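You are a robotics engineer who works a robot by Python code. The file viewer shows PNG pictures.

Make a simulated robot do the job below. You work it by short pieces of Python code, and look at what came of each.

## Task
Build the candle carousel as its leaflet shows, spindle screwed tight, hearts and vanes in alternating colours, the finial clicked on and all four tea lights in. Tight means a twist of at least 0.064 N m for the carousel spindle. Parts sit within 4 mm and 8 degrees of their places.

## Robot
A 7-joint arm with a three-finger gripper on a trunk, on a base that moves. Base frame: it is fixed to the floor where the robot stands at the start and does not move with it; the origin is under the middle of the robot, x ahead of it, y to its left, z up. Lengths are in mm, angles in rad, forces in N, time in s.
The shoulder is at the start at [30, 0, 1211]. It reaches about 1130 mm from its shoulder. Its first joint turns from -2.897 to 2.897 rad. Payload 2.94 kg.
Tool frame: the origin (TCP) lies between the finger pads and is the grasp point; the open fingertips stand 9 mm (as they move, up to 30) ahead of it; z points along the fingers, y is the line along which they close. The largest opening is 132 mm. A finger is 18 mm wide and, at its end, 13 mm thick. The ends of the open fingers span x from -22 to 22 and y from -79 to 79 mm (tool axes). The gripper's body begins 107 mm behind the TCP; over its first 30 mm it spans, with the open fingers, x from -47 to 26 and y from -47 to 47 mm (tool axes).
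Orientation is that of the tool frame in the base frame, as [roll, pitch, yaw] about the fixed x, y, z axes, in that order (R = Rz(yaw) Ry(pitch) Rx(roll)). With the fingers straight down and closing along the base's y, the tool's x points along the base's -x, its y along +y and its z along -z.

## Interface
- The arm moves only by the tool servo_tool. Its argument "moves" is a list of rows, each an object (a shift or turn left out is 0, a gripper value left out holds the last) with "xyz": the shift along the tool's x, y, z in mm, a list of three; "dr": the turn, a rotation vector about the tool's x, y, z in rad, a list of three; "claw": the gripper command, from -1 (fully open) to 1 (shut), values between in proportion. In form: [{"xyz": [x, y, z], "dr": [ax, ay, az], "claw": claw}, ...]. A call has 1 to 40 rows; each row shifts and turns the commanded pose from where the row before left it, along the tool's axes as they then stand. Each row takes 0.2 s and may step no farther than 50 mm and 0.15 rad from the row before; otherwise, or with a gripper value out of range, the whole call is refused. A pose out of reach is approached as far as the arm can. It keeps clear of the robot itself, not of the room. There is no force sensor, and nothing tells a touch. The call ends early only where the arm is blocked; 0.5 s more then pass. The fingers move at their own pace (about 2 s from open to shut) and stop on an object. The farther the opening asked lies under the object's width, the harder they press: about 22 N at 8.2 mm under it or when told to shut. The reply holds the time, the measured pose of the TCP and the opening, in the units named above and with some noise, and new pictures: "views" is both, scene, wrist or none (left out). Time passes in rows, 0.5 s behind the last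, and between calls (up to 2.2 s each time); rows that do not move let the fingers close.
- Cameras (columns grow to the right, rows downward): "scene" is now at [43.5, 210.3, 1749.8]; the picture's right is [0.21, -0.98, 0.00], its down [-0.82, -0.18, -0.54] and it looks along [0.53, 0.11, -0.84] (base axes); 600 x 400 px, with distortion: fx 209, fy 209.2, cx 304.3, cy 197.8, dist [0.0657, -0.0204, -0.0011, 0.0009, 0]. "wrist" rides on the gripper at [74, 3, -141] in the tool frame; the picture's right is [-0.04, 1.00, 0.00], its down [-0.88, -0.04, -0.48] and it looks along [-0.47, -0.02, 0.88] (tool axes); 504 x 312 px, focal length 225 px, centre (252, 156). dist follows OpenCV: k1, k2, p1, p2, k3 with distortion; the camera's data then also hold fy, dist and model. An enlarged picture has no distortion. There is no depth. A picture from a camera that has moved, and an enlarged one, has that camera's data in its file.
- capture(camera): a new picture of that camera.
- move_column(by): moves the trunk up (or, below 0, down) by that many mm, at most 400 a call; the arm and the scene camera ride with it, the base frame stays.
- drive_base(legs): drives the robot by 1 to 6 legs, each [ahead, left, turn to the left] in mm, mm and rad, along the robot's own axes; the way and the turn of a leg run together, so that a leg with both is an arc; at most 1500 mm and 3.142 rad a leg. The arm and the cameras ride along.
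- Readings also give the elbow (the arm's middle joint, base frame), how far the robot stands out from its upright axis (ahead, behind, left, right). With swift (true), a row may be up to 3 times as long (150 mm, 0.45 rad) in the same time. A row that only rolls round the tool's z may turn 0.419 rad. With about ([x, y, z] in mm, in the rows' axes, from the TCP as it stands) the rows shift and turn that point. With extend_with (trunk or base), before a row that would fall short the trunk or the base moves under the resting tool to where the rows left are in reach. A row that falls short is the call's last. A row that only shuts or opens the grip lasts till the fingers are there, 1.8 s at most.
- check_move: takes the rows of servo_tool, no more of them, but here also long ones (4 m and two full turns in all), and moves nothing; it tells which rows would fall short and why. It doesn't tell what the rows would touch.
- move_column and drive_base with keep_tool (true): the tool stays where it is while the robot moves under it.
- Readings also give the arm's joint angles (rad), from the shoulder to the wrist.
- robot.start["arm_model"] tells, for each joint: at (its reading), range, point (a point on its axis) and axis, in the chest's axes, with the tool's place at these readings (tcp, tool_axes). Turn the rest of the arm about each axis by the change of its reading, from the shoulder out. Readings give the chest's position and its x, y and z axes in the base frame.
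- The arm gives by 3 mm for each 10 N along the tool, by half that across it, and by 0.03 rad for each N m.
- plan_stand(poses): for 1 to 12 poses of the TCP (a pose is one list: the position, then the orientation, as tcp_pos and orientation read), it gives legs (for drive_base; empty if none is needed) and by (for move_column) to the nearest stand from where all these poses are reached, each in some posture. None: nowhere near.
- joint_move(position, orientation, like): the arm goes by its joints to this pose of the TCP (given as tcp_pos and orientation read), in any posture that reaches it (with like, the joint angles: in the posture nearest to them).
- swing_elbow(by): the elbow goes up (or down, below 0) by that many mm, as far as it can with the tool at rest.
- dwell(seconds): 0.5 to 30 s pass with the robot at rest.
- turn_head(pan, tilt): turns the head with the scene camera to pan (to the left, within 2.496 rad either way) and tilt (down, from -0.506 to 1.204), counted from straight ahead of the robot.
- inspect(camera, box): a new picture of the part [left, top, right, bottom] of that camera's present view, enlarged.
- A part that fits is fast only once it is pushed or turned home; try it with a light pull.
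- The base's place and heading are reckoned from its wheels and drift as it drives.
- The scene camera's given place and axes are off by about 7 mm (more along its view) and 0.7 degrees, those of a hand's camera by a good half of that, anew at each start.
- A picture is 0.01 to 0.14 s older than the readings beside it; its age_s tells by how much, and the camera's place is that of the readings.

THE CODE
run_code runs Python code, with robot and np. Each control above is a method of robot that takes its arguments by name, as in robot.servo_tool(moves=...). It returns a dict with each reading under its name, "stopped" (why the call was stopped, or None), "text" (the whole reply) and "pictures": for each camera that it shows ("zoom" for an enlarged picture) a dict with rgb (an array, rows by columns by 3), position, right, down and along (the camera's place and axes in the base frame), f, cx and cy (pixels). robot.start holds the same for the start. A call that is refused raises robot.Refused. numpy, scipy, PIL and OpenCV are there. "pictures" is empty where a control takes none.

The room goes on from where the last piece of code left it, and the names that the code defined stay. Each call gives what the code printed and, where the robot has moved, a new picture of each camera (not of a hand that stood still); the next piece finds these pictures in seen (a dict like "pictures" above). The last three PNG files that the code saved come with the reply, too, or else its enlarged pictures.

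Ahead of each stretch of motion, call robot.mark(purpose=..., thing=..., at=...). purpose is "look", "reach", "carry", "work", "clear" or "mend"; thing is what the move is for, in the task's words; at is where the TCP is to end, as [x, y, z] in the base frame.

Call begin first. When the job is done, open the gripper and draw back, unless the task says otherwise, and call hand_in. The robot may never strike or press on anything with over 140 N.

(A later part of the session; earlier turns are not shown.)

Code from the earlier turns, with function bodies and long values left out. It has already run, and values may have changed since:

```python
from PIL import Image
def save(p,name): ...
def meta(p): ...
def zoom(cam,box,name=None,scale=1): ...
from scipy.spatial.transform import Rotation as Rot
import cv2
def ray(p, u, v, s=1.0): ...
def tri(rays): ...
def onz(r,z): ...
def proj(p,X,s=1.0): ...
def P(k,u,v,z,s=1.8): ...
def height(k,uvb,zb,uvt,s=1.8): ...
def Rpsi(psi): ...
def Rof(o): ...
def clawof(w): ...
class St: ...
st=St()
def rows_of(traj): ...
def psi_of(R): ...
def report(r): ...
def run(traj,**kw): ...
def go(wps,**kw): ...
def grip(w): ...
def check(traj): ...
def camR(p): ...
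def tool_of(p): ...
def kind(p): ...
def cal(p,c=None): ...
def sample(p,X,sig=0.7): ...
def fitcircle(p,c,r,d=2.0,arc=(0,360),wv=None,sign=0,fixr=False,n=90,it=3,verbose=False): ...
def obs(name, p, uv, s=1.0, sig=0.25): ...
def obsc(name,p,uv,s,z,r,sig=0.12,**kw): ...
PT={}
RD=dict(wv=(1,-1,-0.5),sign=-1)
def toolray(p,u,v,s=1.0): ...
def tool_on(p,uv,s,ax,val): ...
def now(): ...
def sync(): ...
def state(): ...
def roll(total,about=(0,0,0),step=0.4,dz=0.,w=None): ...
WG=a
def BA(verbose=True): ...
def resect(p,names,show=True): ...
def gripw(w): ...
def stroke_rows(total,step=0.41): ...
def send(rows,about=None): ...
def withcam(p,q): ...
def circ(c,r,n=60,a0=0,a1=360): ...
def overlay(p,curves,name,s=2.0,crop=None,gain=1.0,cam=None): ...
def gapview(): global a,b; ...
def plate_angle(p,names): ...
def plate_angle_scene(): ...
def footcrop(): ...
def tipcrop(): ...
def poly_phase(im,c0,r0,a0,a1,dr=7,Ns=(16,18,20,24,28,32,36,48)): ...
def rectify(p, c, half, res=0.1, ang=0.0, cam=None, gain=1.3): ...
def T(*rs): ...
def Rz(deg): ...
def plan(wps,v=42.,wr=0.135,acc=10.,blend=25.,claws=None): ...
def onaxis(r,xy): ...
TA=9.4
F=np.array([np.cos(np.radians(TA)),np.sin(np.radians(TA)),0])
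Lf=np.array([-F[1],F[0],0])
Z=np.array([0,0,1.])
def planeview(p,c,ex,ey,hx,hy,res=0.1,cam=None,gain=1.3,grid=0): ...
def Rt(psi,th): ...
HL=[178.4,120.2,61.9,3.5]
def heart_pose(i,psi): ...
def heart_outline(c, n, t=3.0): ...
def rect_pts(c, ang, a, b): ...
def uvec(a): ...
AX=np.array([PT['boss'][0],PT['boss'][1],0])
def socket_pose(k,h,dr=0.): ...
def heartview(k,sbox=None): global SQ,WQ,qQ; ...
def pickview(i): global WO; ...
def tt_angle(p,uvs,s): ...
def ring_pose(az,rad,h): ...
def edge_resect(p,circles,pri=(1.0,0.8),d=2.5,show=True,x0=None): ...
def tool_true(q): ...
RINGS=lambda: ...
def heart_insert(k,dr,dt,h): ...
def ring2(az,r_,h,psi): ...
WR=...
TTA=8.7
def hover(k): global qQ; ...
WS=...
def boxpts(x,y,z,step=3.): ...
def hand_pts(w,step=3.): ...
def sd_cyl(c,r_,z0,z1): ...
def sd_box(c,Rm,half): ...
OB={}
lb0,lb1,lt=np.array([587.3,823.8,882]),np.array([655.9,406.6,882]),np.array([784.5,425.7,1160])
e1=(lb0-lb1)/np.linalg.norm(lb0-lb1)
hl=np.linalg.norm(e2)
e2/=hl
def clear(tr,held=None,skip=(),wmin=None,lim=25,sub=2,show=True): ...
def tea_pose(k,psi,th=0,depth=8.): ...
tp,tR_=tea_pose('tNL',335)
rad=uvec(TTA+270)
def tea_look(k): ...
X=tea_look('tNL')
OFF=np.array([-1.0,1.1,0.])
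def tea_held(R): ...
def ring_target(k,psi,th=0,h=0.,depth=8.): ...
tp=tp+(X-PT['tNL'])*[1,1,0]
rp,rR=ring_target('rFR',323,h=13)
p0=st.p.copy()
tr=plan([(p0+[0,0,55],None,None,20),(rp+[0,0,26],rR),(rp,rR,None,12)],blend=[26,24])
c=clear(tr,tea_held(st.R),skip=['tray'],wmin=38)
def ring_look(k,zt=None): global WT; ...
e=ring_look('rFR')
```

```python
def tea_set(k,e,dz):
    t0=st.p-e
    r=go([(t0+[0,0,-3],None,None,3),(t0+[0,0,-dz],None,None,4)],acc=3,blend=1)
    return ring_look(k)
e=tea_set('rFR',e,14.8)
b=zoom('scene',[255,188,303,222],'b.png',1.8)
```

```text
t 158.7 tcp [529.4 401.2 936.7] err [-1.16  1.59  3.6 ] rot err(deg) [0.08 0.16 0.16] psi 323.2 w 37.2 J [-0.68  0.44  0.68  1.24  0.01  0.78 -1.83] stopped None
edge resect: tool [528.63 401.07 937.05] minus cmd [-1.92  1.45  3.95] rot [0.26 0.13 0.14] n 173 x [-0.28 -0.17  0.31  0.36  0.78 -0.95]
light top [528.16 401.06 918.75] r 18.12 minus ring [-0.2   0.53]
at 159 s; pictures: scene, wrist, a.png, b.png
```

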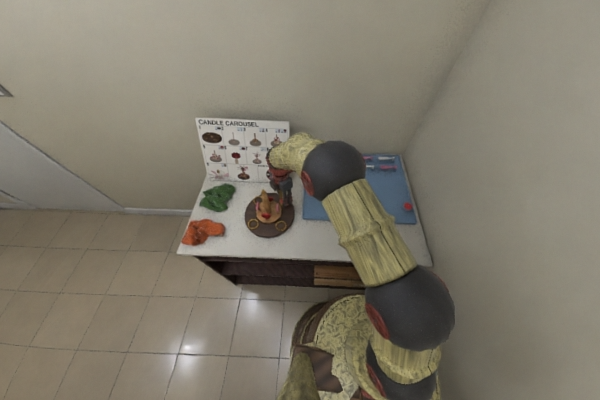

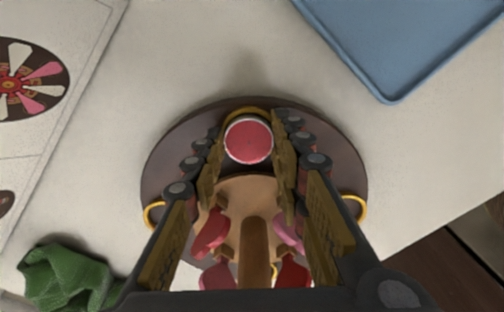

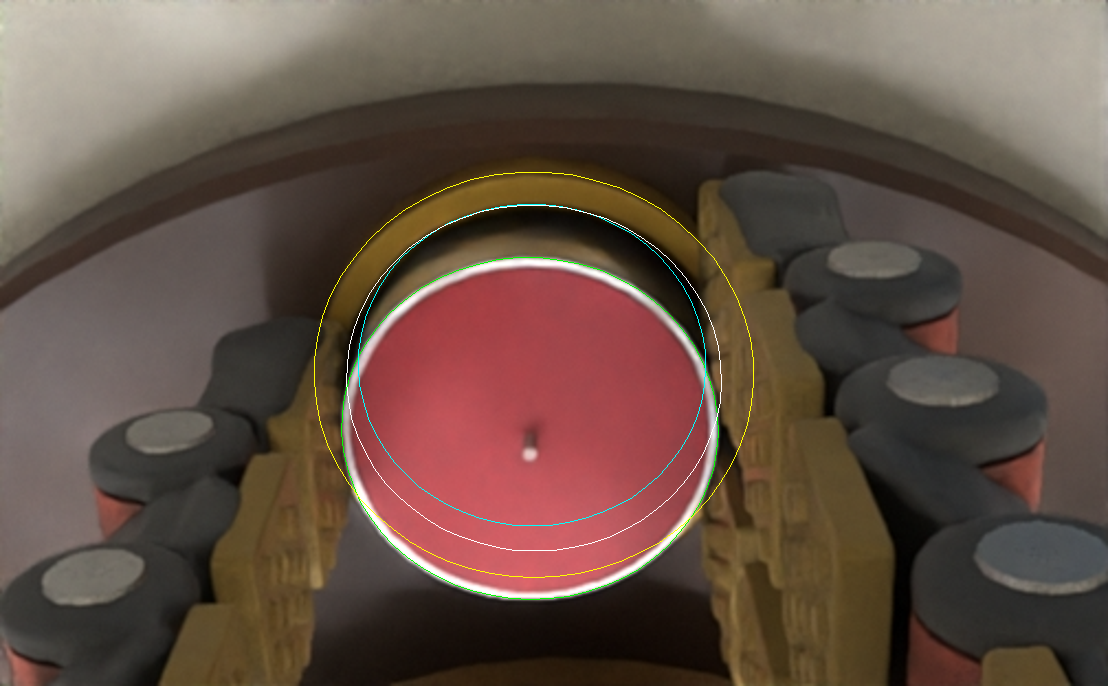

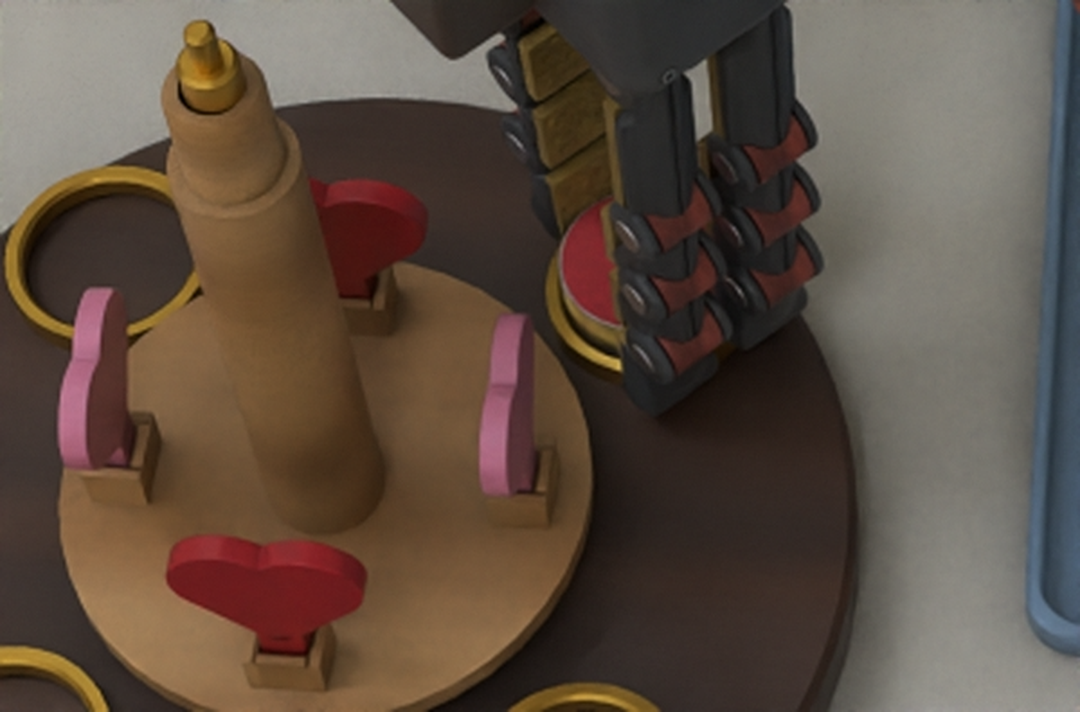

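```python
def ring_target(k,psi,th=0,h=0.,depth=8.):
    R=Rt(psi,th); return PT[k]*[1,1,0]+Z*(901.5+16.6-depth+h)-R@np.array([0,0.2,26.3])-OFF,R
OFF=np.array([-1.2,1.0,0.6])
OB['plate']=sd_cyl(AX,114.5,882,901.4)
robot.mark(purpose='clear',thing='tea light',at=(st.p+[0,0,45]).tolist())
gripw(52); OB['tFRp']=sd_cyl(PT['rFR'],19,900,921)
tp,tR_=tea_pose('tM',205); tp=tp-OFF
p0=st.p.copy()
tr=plan([(p0+[0,0,45],None,None,20),(p0+[45,-45,60],Rpsi(318)),(tp+[0,0,62],tR_),(tp+[0,0,26],tR_,None,14)],blend=[18,30,25])
c=clear(tr); assert min(v[0] for v in c.values())>4
robot.mark(purpose='reach',thing='tea light',at=tp.tolist())
r=run(tr); X=tea_look('tM')
SO=zoom('scene',[240,180,300,230],'b.png',1.8)
```

```text
t 159.7 tcp [529.9 401.9 934. ] err [-0.66  2.29  0.9 ] rot err(deg) [0.03 0.19 0.16] psi 323.2 w 52.7 J [-0.68  0.45  0.68  1.24  0.01  0.78 -1.83] stopped None
rows 26 clearance {'tFRp': (6.5, 1), 'plate': (7.9, 0), 'disc': (14.8, 0), 'tM': (18.3, 25), 'heart3': (18.6, 1), 'tray': (23.3, 0)}
t 165.3 tcp [710.  142.2 947.5] err [-0.65  0.95  1.2 ] rot err(deg) [-0.19 -0.09  0.07] psi 205.1 w 52.4 J [-0.21  0.57  0.58  1.1  -0.    0.88 -0.23] stopped None
light r 18.07 res 0.03 offset [ 0.01 -0.48  0.  ]
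at 165 s; pictures: scene, wrist, a.png, b.png
```

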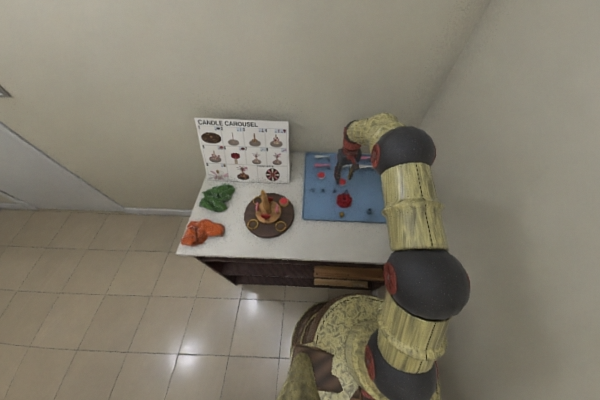

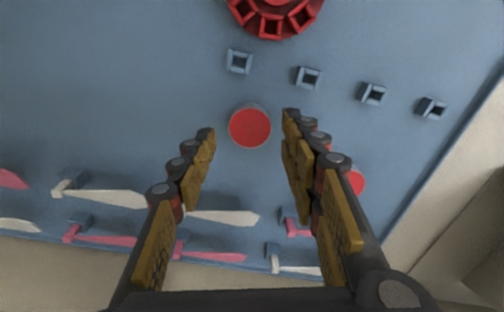

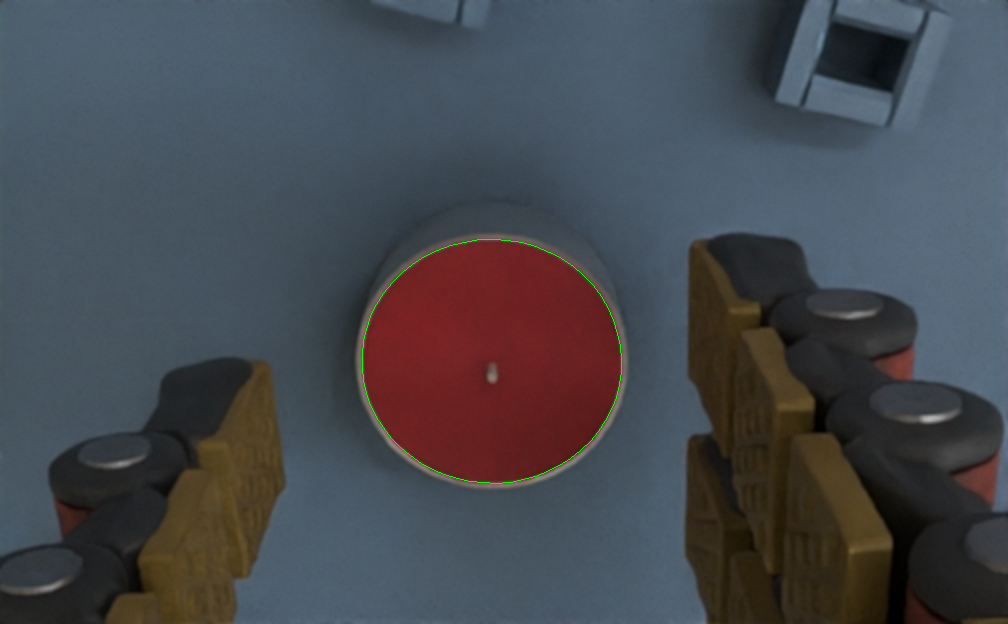

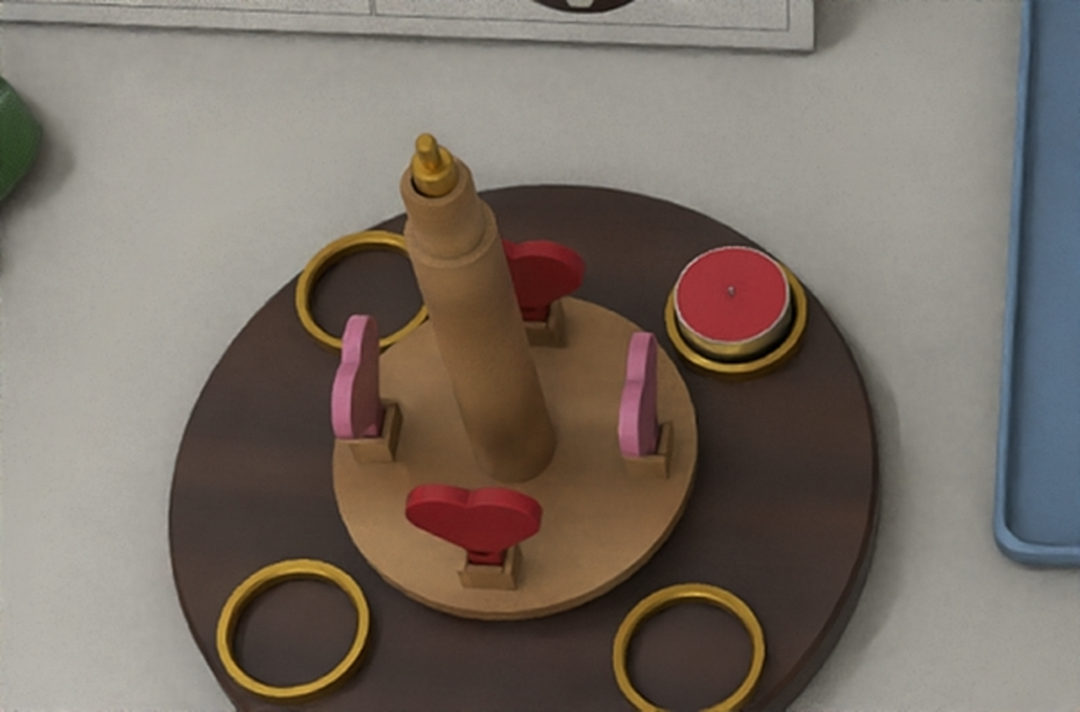

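```python
WU={'v':zoom('wrist',[20,160,200,262]),'v2':zoom('wrist',[150,190,330,290])}
def tea_take(k,X):
    t=np.array([X[0],X[1],0])-(st.R@np.array([0,0.2,26.3-8/st.R[2,2]*-1*0]))*[1,1,0]; t[2]=tp[2]
    tr=plan([(t,None,None,10)],acc=5); clear(tr,skip=['tray',k],lim=12); tr.append((t,st.R,32.)); r=run(tr); del OB[k]
tea_take('tM',X)
rp,rR=ring_target('rNR',233,h=12)
robot.mark(purpose='carry',thing='tea light',at=ring_target('rNR',233)[0].tolist())
p0=st.p.copy()
tr=plan([(p0+[0,0,60],None,None,20),(np.array([440,320,982]),Rpsi(230)),(rp+[0,0,28],rR),(rp,rR,None,12)],blend=[28,50,24])
c=clear(tr,tea_held(st.R),skip=['tray'],wmin=38)
assert min(v[0] for v in c.values())>5
r=run(tr); e=ring_look('rNR')
```

```text
rows 5 clearance {'hh2': (11.0, 4)}
t 167.5 tcp [710.6 142.7 920.6] err [1.13 0.94 0.3 ] rot err(deg) [-0.23  0.15 -0.1 ] psi 204.9 w 37.5 J [-0.21  0.61  0.59  1.09 -0.01  0.84 -0.23] stopped None
rows 20 clearance {'disc': (10.7, 19), 'plate': (11.1, 19), 'hh2': (13.2, 0), 'heart2': (15.5, 19), 'heart3': (23.5, 17)}
t 171.9 tcp [405.9 385.5 949.8] err [-0.7   3.52  2.  ] rot err(deg) [0.04 0.44 0.15] psi 233.1 w 37.5 J [-0.79  0.2   0.76  1.54  0.01  0.65 -0.14] stopped None
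edge resect: tool [406.06 384.67 949.83] minus cmd [-0.55  2.68  2.03] rot [0.18 0.38 0.1 ] n 161 x [-0.35  0.15  0.07 -0.01  0.72 -0.13]
light top [406.09 385.26 931.53] r 18.21 minus ring [0.85 2.16]
at 172 s; pictures: scene, wrist, a.png
```

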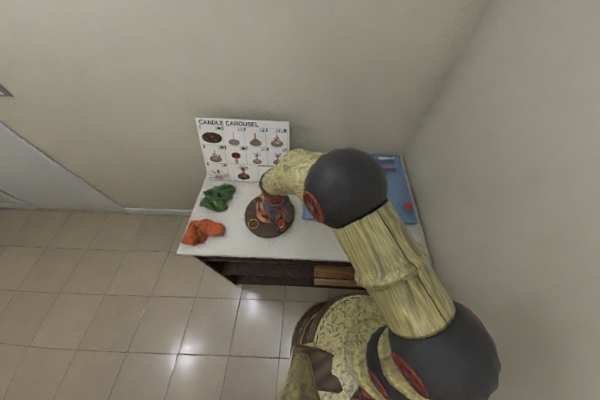

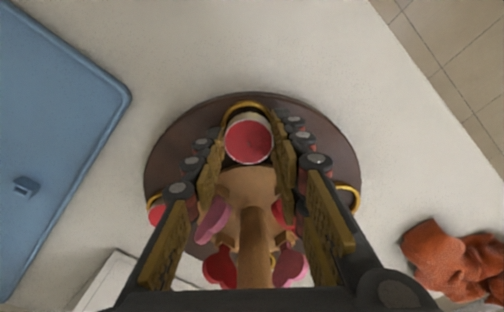

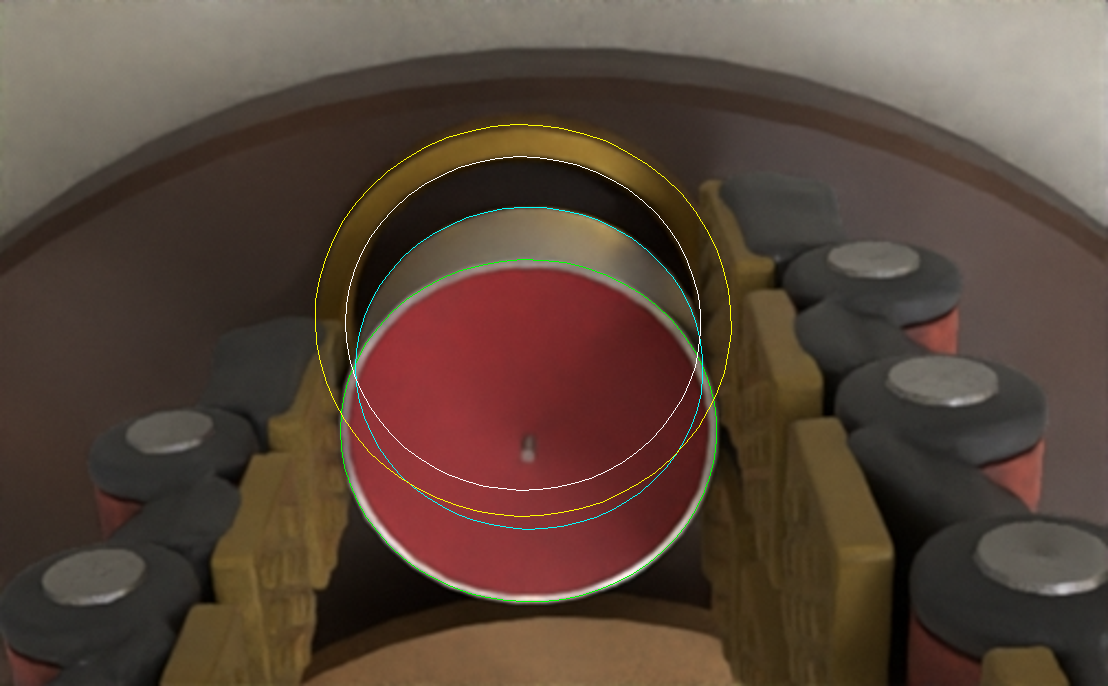

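```python
e=tea_set('rNR',e,931.53-918.3+0.6)
```

```text
t 173.3 tcp [404.4 381.8 935.7] err [-1.35  1.97  1.73] rot err(deg) [0.18 0.34 0.15] psi 233.1 w 37.5 J [-0.79  0.21  0.77  1.54  0.01  0.62 -0.14] stopped None
edge resect: tool [405.15 382.48 936.66] minus cmd [-0.6   2.65  2.69] rot [0.3  0.27 0.05] n 178 x [-0.31 -0.41  0.38 -1.19  0.34 -0.49]
light top [405.23 383.14 918.36] r 18.21 minus ring [-0.01  0.04]
at 173 s; pictures: scene, wrist, a.png
```

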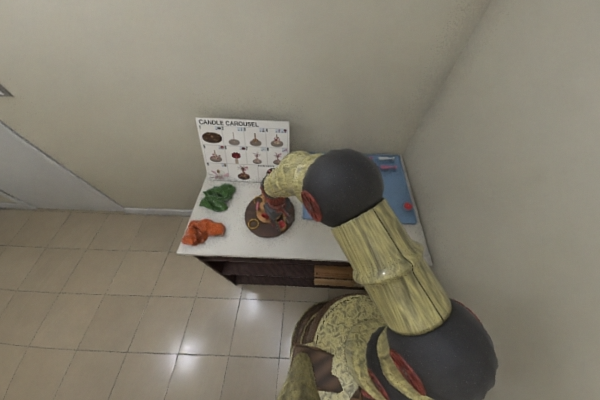

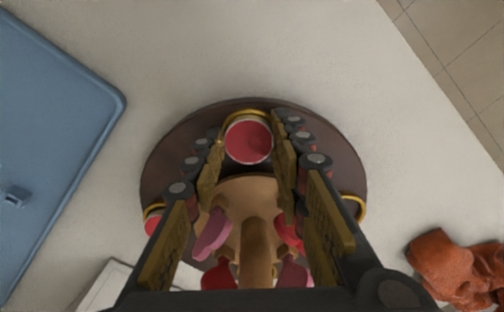

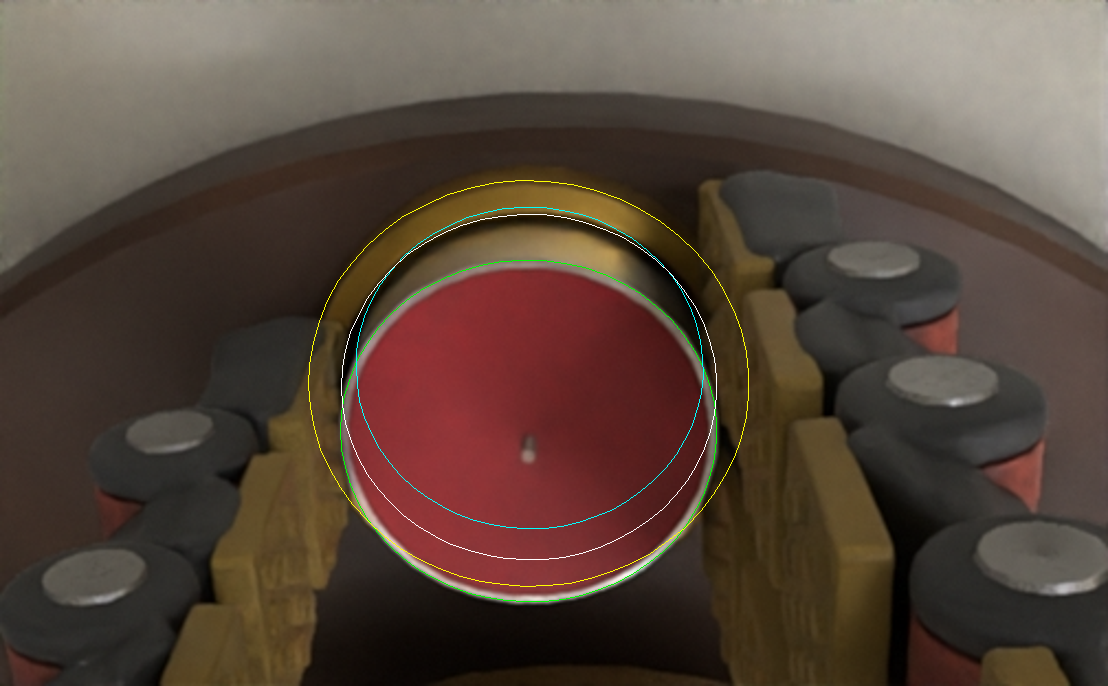

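```python
robot.mark(purpose='clear',thing='tea light',at=(st.p+[0,0,45]).tolist())
gripw(52); OB['tNRp']=sd_cyl(PT['rNR'],19,900,921)
tp,tR_=tea_pose('tFL',180); tp=tp-[0,0,0.6]
p0=st.p.copy()
tr=plan([(p0+[0,0,40],None,None,20),(p0+[25,-70,58],Rpsi(230)),(tp+[0,0,62],tR_),(tp+[0,0,26],tR_,None,14)],blend=[16,40,25])
c=clear(tr); assert min(v[0] for v in c.values())>4
robot.mark(purpose='reach',thing='tea light',at=tp.tolist())
r=run(tr); X=tea_look('tFL')
SO=zoom('scene',[240,180,300,230],'b.png',1.8)
```

```text
t 174.4 tcp [404.3 382.3 935.8] err [-1.45  2.47  1.83] rot err(deg) [0.09 0.41 0.15] psi 233.1 w 52.1 J [-0.79  0.21  0.77  1.54  0.01  0.62 -0.14] stopped None
rows 20 clearance {'tNRp': (4.7, 1), 'plate': (8.6, 0), 'disc': (14.1, 0), 'vF0': (17.6, 19), 'heart2': (18.1, 1), 'tFL': (18.8, 19), 'tray': (24.0, 0)}
t 178.7 tcp [729.4 254.5 946.4] err [-0.42  0.73  0.1 ] rot err(deg) [0.03 0.17 0.09] psi 180.1 w 52.1 J [-0.35  0.73  0.47  0.97  0.    0.97  0.34] stopped None
light r 18.21 res 0.03 offset [0.31 0.29 0.  ]
at 179 s; pictures: scene, wrist, a.png, b.png
```

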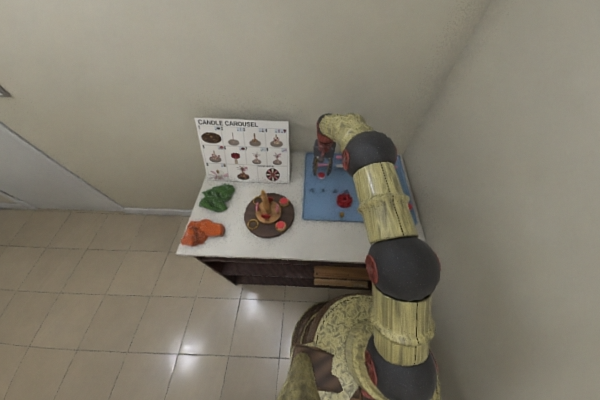

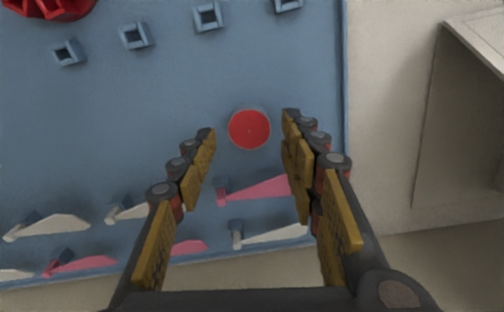

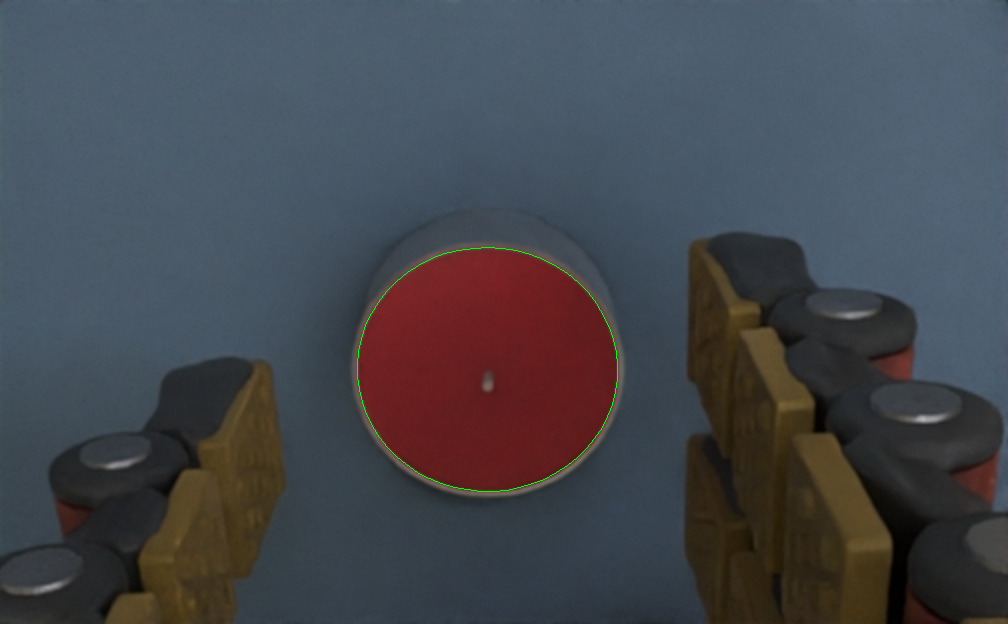

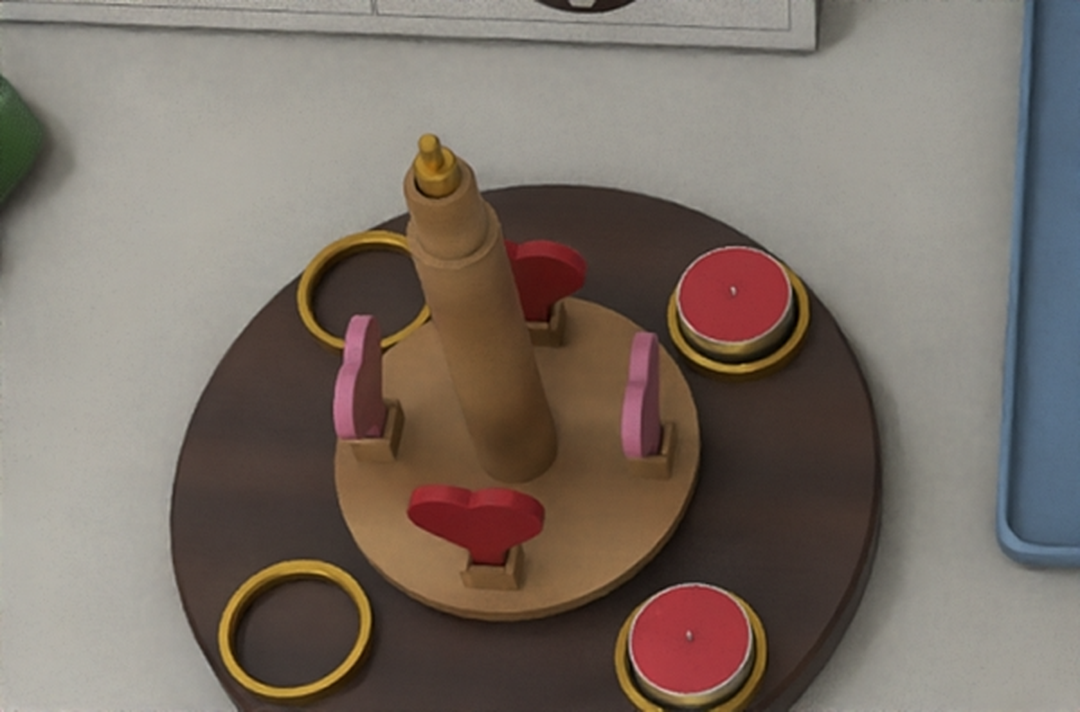

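```python
WV={'v':zoom('wrist',[200,165,320,260]),'v2':zoom('wrist',[0,190,160,290])}
tea_take('tFL',X)
WV['v3']=zoom('wrist',[190,180,320,285])
OFF=np.array([-0.9,1.6,1.0])
rp,rR=ring_target('rNL',148,h=12)
robot.mark(purpose='carry',thing='tea light',at=ring_target('rNL',148)[0].tolist())
p0=st.p.copy()
tr=plan([(p0+[0,0,60],None,None,20),(np.array([410,345,985]),Rpsi(178)),(np.array([340,440,982]),Rpsi(162)),(rp+[0,0,28],rR),(rp,rR,None,12)],blend=[28,60,50,24])
c=clear(tr,tea_held(st.R),skip=['tray'],wmin=38)
assert min(v[0] for v in c.values())>5
r=run(tr); e=ring_look('rNL')
```

```text
rows 5 clearance {}
t 181.5 tcp [730.6 255.3 919.6] err [ 0.48  1.24 -0.7 ] rot err(deg) [-0.15  0.34  0.03] psi 180.0 w 37.5 J [-0.35  0.76  0.48  0.95  0.    0.94  0.34] stopped None
rows 24 clearance {'disc': (9.3, 23), 'heart2': (10.4, 14), 'plate': (10.7, 23), 'heart3': (11.8, 13), 'heart1': (15.4, 21), 'vF0': (16.1, 0)}
t 186.8 tcp [386.5 508.6 950.4] err [-2.17  4.13  3.  ] rot err(deg) [-0.2   0.06  0.11] psi 148.1 w 37.5 J [-0.95  0.4   0.64  1.34  0.    0.76  1.51] stopped None
edge resect: tool [389.1  506.02 950.5 ] minus cmd [0.43 1.55 3.1 ] rot [-0.18  0.06  0.03] n 165 x [-0.34 -0.2   0.79 -0.2   0.05 -0.46]
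light top [390.02 505.54 932.2 ] r 18.34 minus ring [ 2.14 -0.7 ]
at 187 s; pictures: scene, wrist, a.png
```

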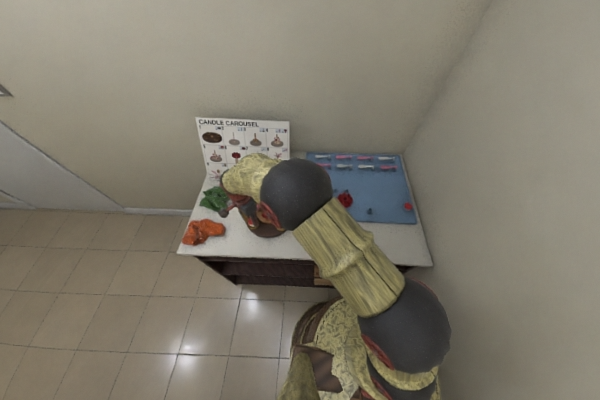

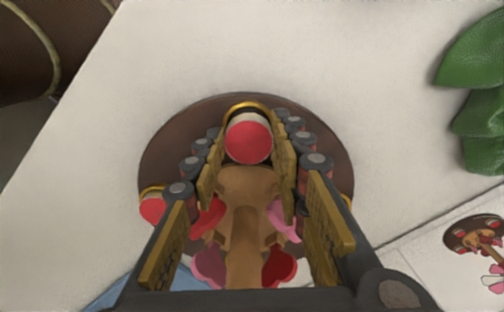

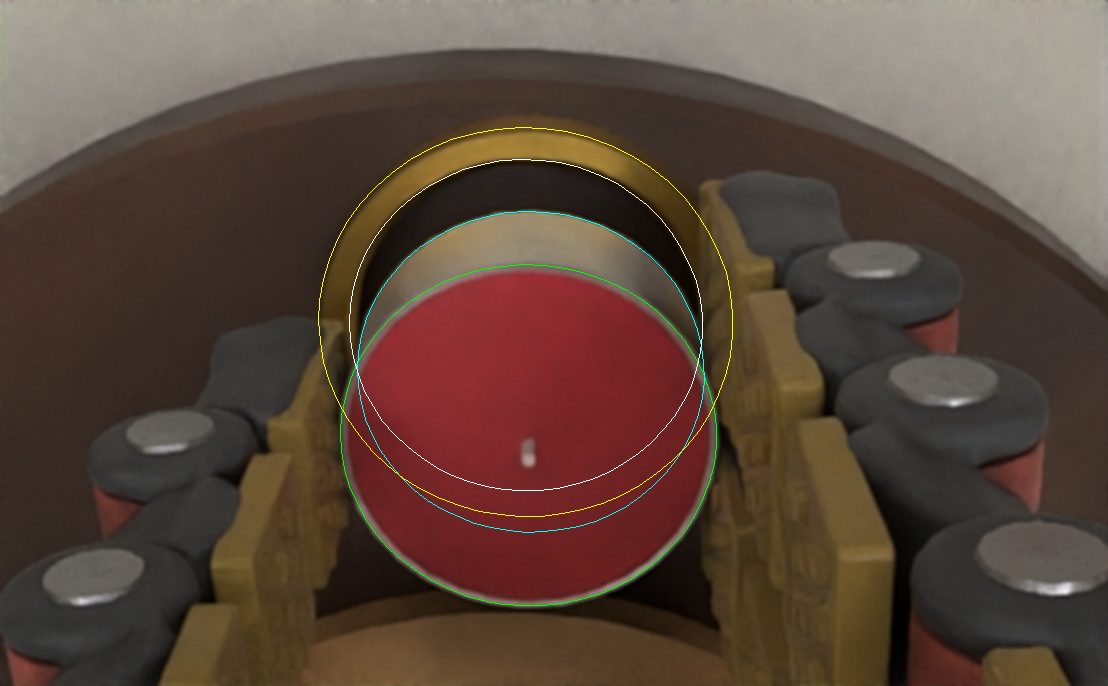

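```python
e=tea_set('rNL',np.array([1.7,-0.4,0]),15.2)
```

```text
t 188.2 tcp [386.  507.6 935.8] err [-0.97  2.73  3.6 ] rot err(deg) [ 0.03 -0.02  0.05] psi 148.1 w 37.5 J [-0.96  0.41  0.65  1.34  0.    0.73  1.52] stopped None
edge resect: tool [387.39 505.86 936.96] minus cmd [0.42 0.99 4.76] rot [-0.06 -0.1  -0.01] n 160 x [-0.08 -0.26  0.62 -1.18  0.21 -0.  ]
light top [388.37 505.41 918.66] r 18.35 minus ring [ 0.49 -0.82]
at 188 s; pictures: scene, wrist, a.png
```

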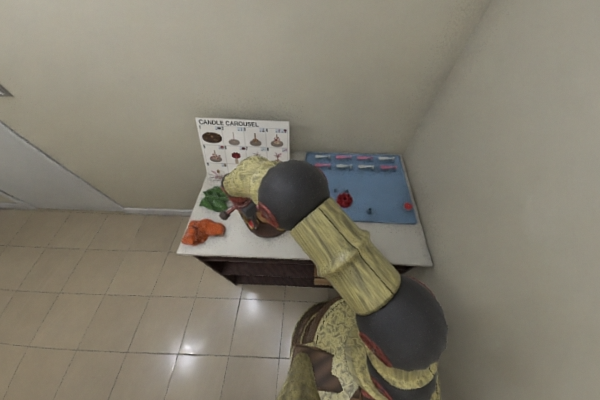

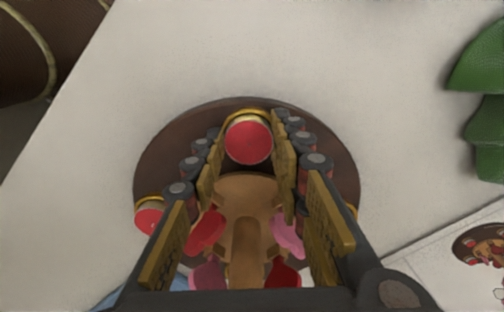

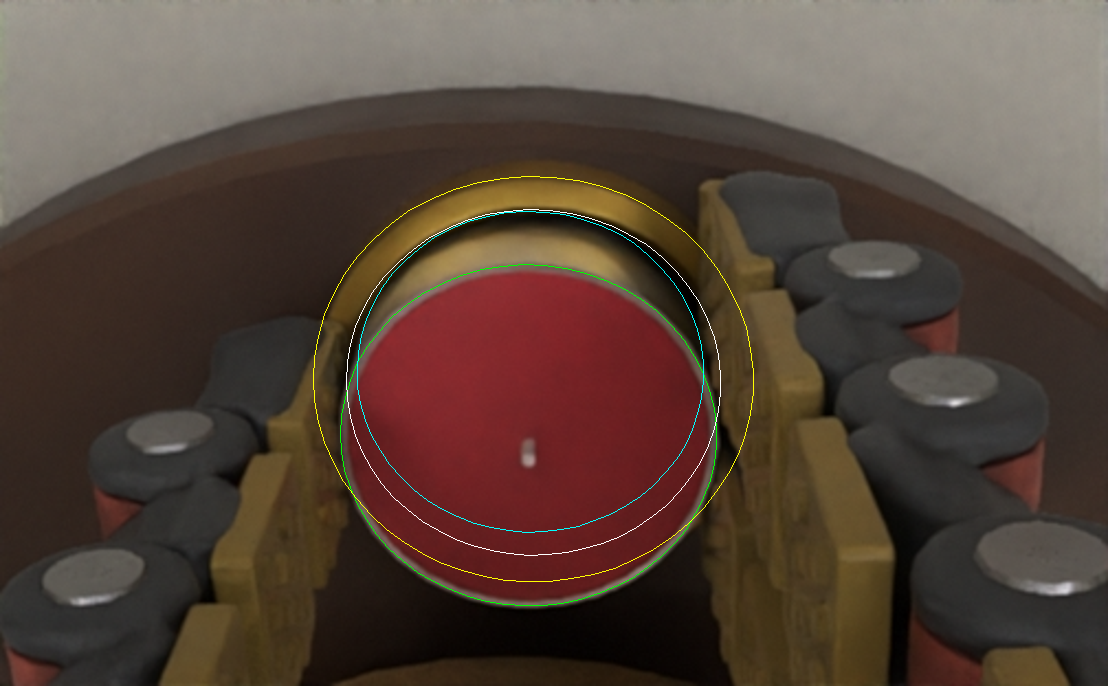

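```python
robot.mark(purpose='clear',thing='tea light',at=(st.p+[0,0,45]).tolist())
gripw(52); OB['tNLp']=sd_cyl(PT['rNL'],19,900,921)
tp,tR_=tea_pose('tR',99.6,12,depth=5.5)
p0=st.p.copy()
tr=plan([(p0+[0,0,42],None,None,20),(np.array([325,440,990]),Rpsi(146)),(np.array([375,320,992]),Rpsi(140)),(tp+[0,12,66],tR_),(tp+[0,0,28],tR_,None,14)],blend=[16,40,60,25])
c=clear(tr,lim=45); check(tr); assert min(v[0] for v in c.values())>4
robot.mark(purpose='reach',thing='tea light',at=tp.tolist())
r=run(tr); X=tea_look('tR')
SO=zoom('scene',[240,180,300,230],'b.png',1.8)
SO2=zoom('scene',[360,130,460,230],'c.png',1.8)
```

```text
t 189.4 tcp [386.2 505.6 935.3] err [-0.77  0.73  3.1 ] rot err(deg) [-0.05  0.1  -0.  ] psi 148.0 w 53.1 J [-0.96  0.41  0.65  1.34  0.    0.73  1.51] stopped None
rows 29 clearance {'tNLp': (5.7, 1), 'plate': (7.0, 0), 'disc': (15.0, 0), 'heart1': (18.3, 3), 'tR': (22.1, 28), 'tray': (22.4, 0), 'heart2': (23.0, 5), 'wallR': (23.1, 28), 'tube': (29.3, 0), 'tNRp': (43.9, 9)}
every row is in reach
t 196.1 tcp [ 626.7 -164.9  952.7] err [-0.06  0.97  1.87] rot err(deg) [ 0.13  0.06 -0.26] psi 99.4 w 52.5 J [ 0.19  0.35  0.68  1.4  -0.32  0.67  1.46] stopped None
light r 18.08 res 0.04 offset [1.04 1.35 0.  ]
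at 196 s; pictures: scene, wrist, a.png, b.png, c.png
```

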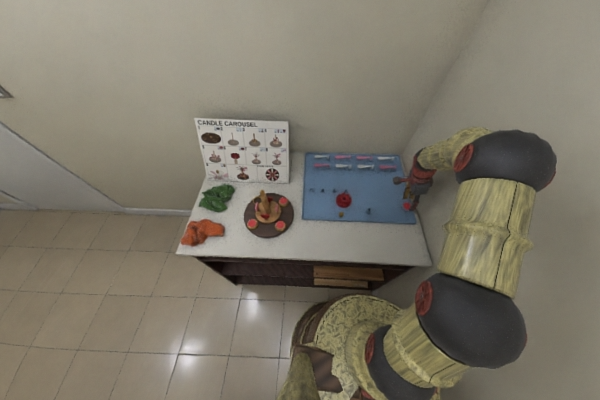

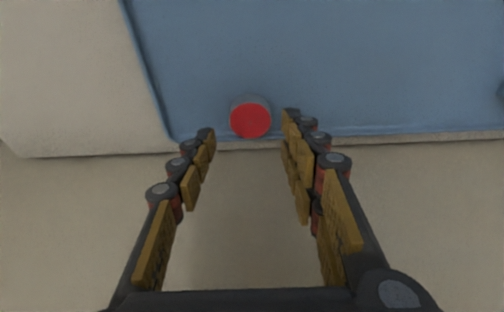

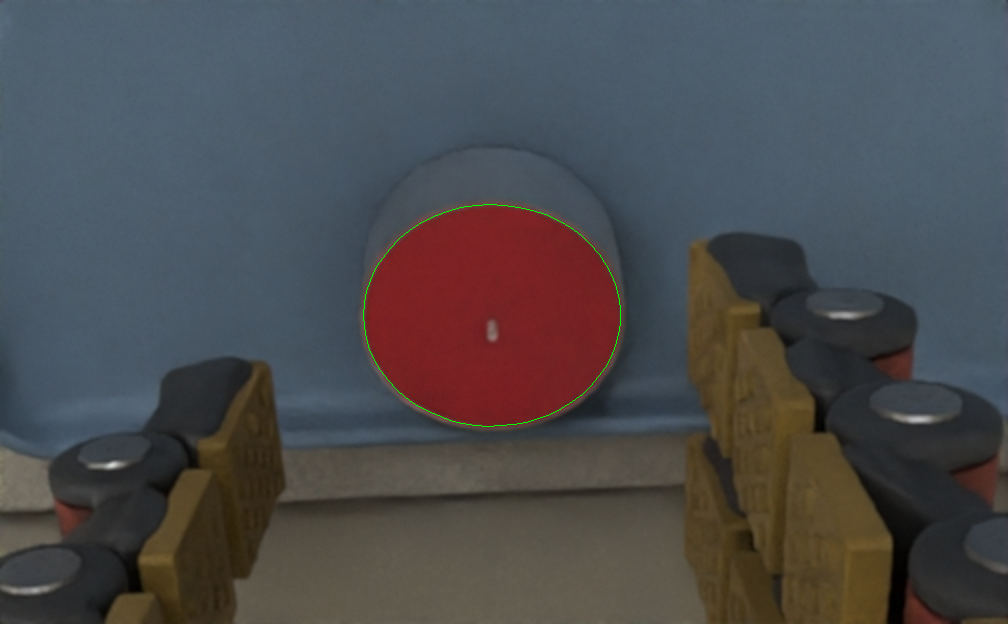

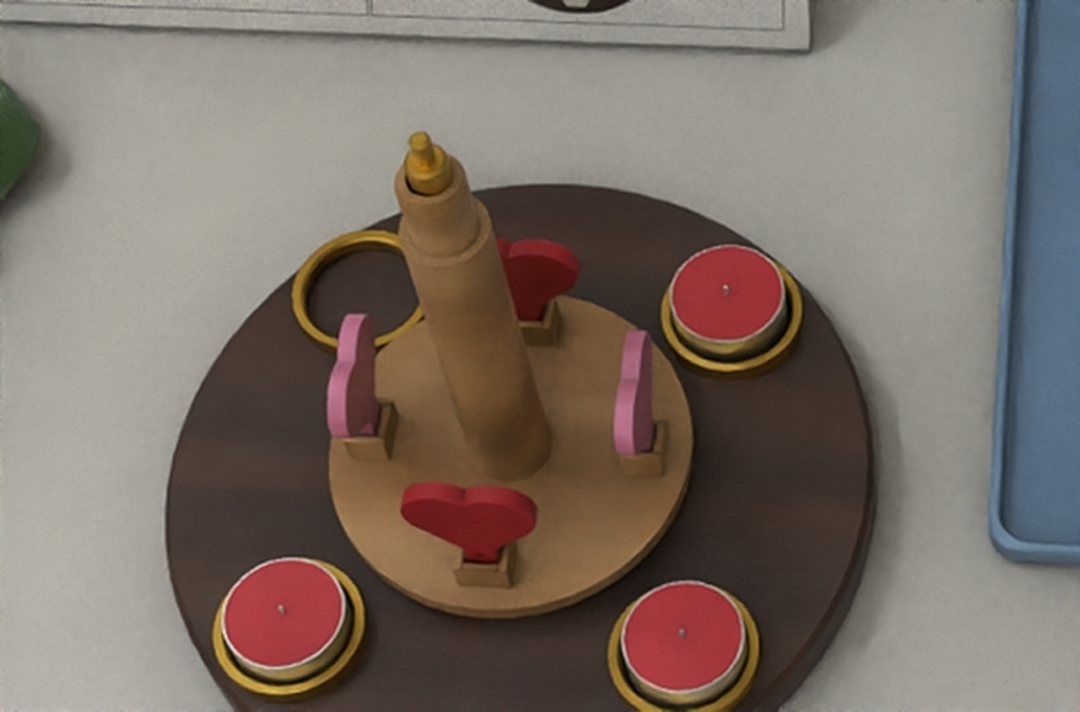

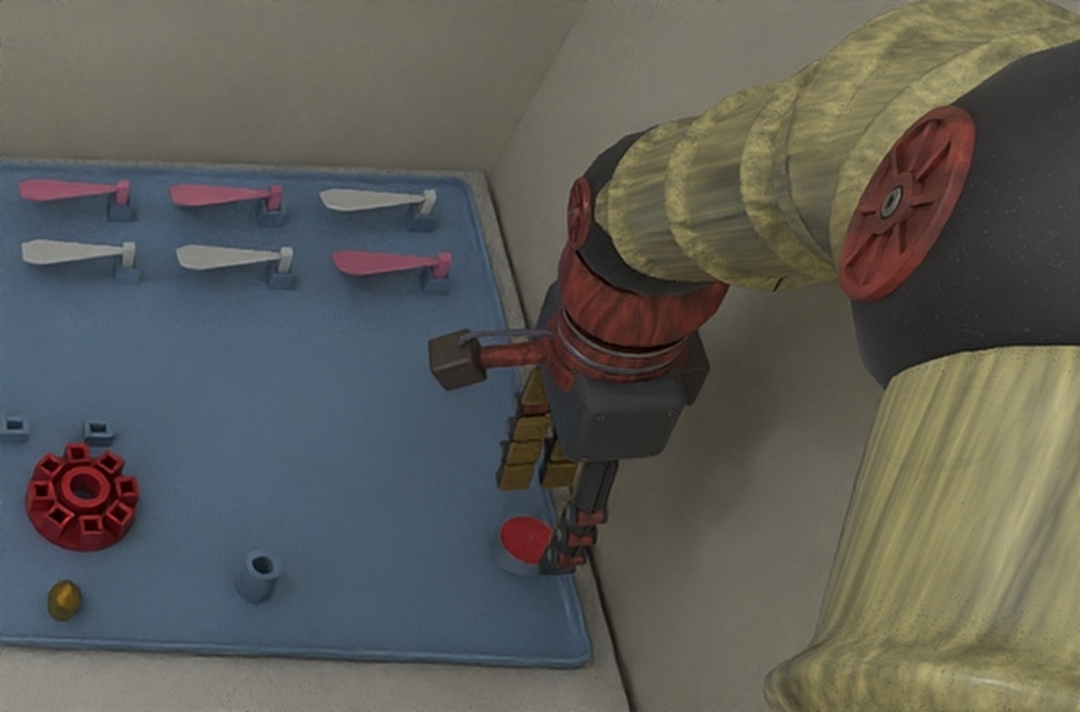

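```python
t=tp+[1.1,0.6,-0.8]
tr=plan([(t,None,None,10)],acc=5); clear(tr,skip=['tR'],lim=20); tr.append((t,st.R,32.)); r=run(tr); del OB['tR']
rp,rR=ring_target('rFL',76,12,h=12,depth=5.5)
robot.mark(purpose='carry',thing='tea light',at=ring_target('rFL',76,12,depth=5.5)[0].tolist())
p0=st.p.copy()
tr=plan([(p0+[0,6,62],None,None,20),(np.array([575,470,988]),Rt(80,12)),(rp+[0,0,28],rR),(rp,rR,None,12)],blend=[28,60,24])
c=clear(tr,tea_held(st.R),skip=['tray'],wmin=38); ck=check(tr)
assert min(v[0] for v in c.values())>5 and 'every row' in ck['text']
r=run(tr)
def ring_look(k,depth=8):
    global WT
    WT=zoom('wrist',[195,75,309,175]); w=zoom('wrist',[60,20,440,260]); q=edge_resect(w,RINGS()); P_,R_=tool_true(q)
    zt=(P_+R_@np.array([0,0.2,26.3]))[2]+depth
    qq=withcam(WT,q); c,r_,res=fitcircle(WT,[PT[k][0],PT[k][1],zt+tool_of(WT)[0][2]-P_[2]],18,d=4,it=4,**RD); c=onz(ray(qq,*proj(cal(WT),c)),zt)
    print('light top',c,'r %.2f res %.2f'%(r_,res),'minus ring',(c-PT[k])[:2])
    overlay(WT,[circ(c,19),circ(c-Z*16.6,19),circ(PT[k],23.45),circ(PT[k],20)],'a.png',s=2.2,cam=q); return (c-PT[k])*[1,1,0]
e=ring_look('rFL',5.5)
b=zoom('scene',[235,180,283,214],'b.png',1.8)
```

```text
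rows 5 clearance {'tray': (5.7, 4)}
t 198.3 tcp [ 626.2 -164.5  923.4] err [-1.66  0.77  1.37] rot err(deg) [ 0.11  0.17 -0.28] psi 99.4 w 37.1 J [ 0.18  0.39  0.7   1.38 -0.34  0.63  1.49] stopped None
rows 28 clearance {'disc': (10.3, 27), 'heart0': (11.2, 22), 'plate': (13.2, 27), 'heart1': (15.5, 23), 'wallR': (23.7, 0)}
every row is in reach
t 205.0 tcp [512.1 530.8 950. ] err [-0.89  3.42  0.67] rot err(deg) [ 0.03  0.26 -0.2 ] psi 75.9 w 37.1 J [-0.87  0.8   0.44  0.89 -0.1   1.2   2.73] stopped None
edge resect: tool [512.12 528.38 950.43] minus cmd [-0.87  1.    1.1 ] rot [-0.04  0.09 -0.31] n 228 x [ 0.18  0.25 -0.4  -0.05 -0.13  0.7 ]
light top [511.03 523.21 930.21] r 17.93 res 0.02 minus ring [ 0.07 -0.42]
at 205 s; pictures: scene, wrist, a.png, b.png
```

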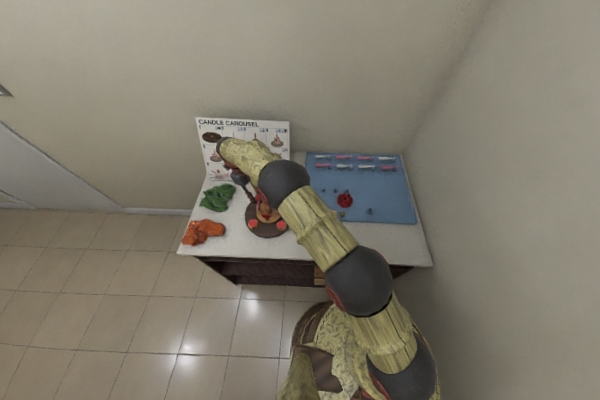

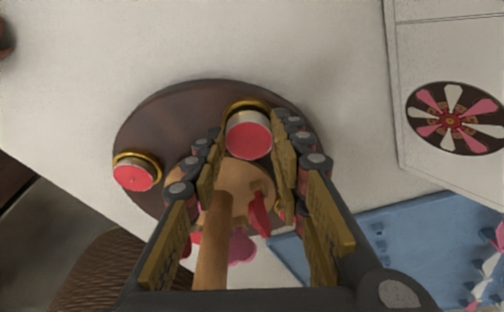

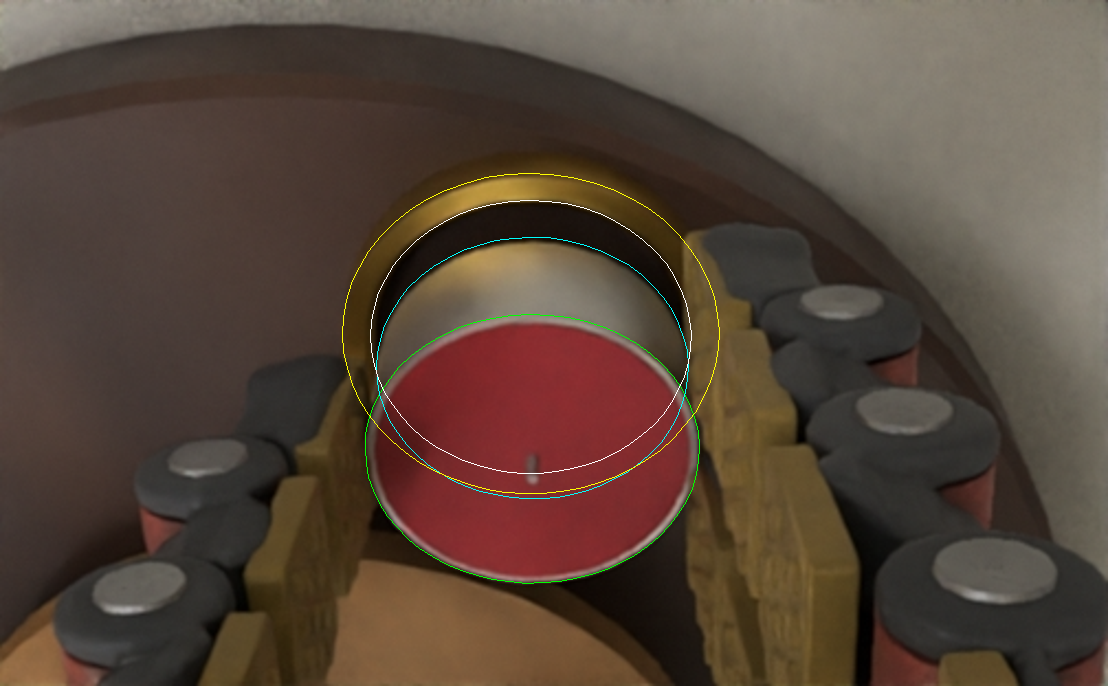

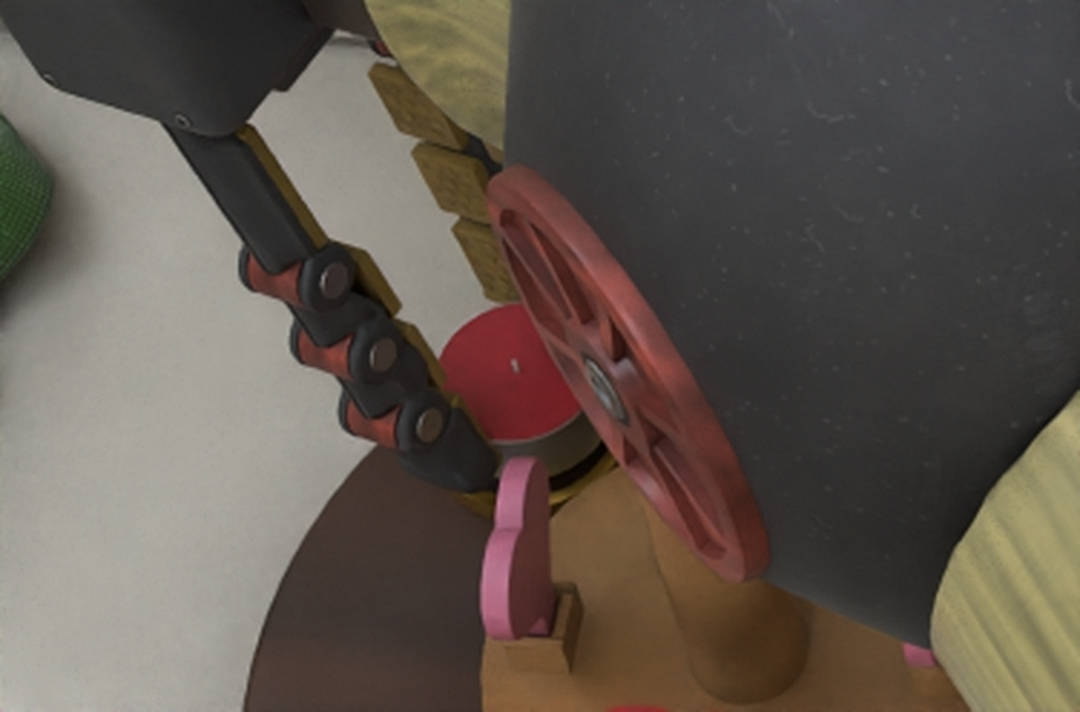

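```python
t0=st.p-np.array([0,-0.7,0])
r=go([(t0+[0,0,-3],None,None,3),(t0+[0,0,-12.3],None,None,4)],acc=3,blend=1)
e=ring_look('rFL',5.5)
Image.fromarray(cv2.resize(WS['hub']['rgb'],None,fx=2.2,fy=2.2,interpolation=cv2.INTER_CUBIC)).save('b.png')
Image.fromarray(cv2.resize(WR['hub']['rgb'],None,fx=2.2,fy=2.2,interpolation=cv2.INTER_CUBIC)).save('c.png')
```

```text
t 206.4 tcp [512.8 530.7 939.2] err [-0.19  2.62  2.17] rot err(deg) [ 0.03  0.26 -0.2 ] psi 75.9 w 37.1 J [-0.87  0.8   0.47  0.86 -0.1   1.19  2.73] stopped None
edge resect: tool [512.66 528.69 939.49] minus cmd [-0.33  0.61  2.47] rot [-0.    0.16 -0.33] n 219 x [ 0.08 -0.57 -0.25 -1.32 -0.16  0.01]
light top [511.55 523.53 919.27] r 17.95 res 0.03 minus ring [ 0.58 -0.1 ]
at 206 s; pictures: scene, wrist, a.png, b.png, c.png
```

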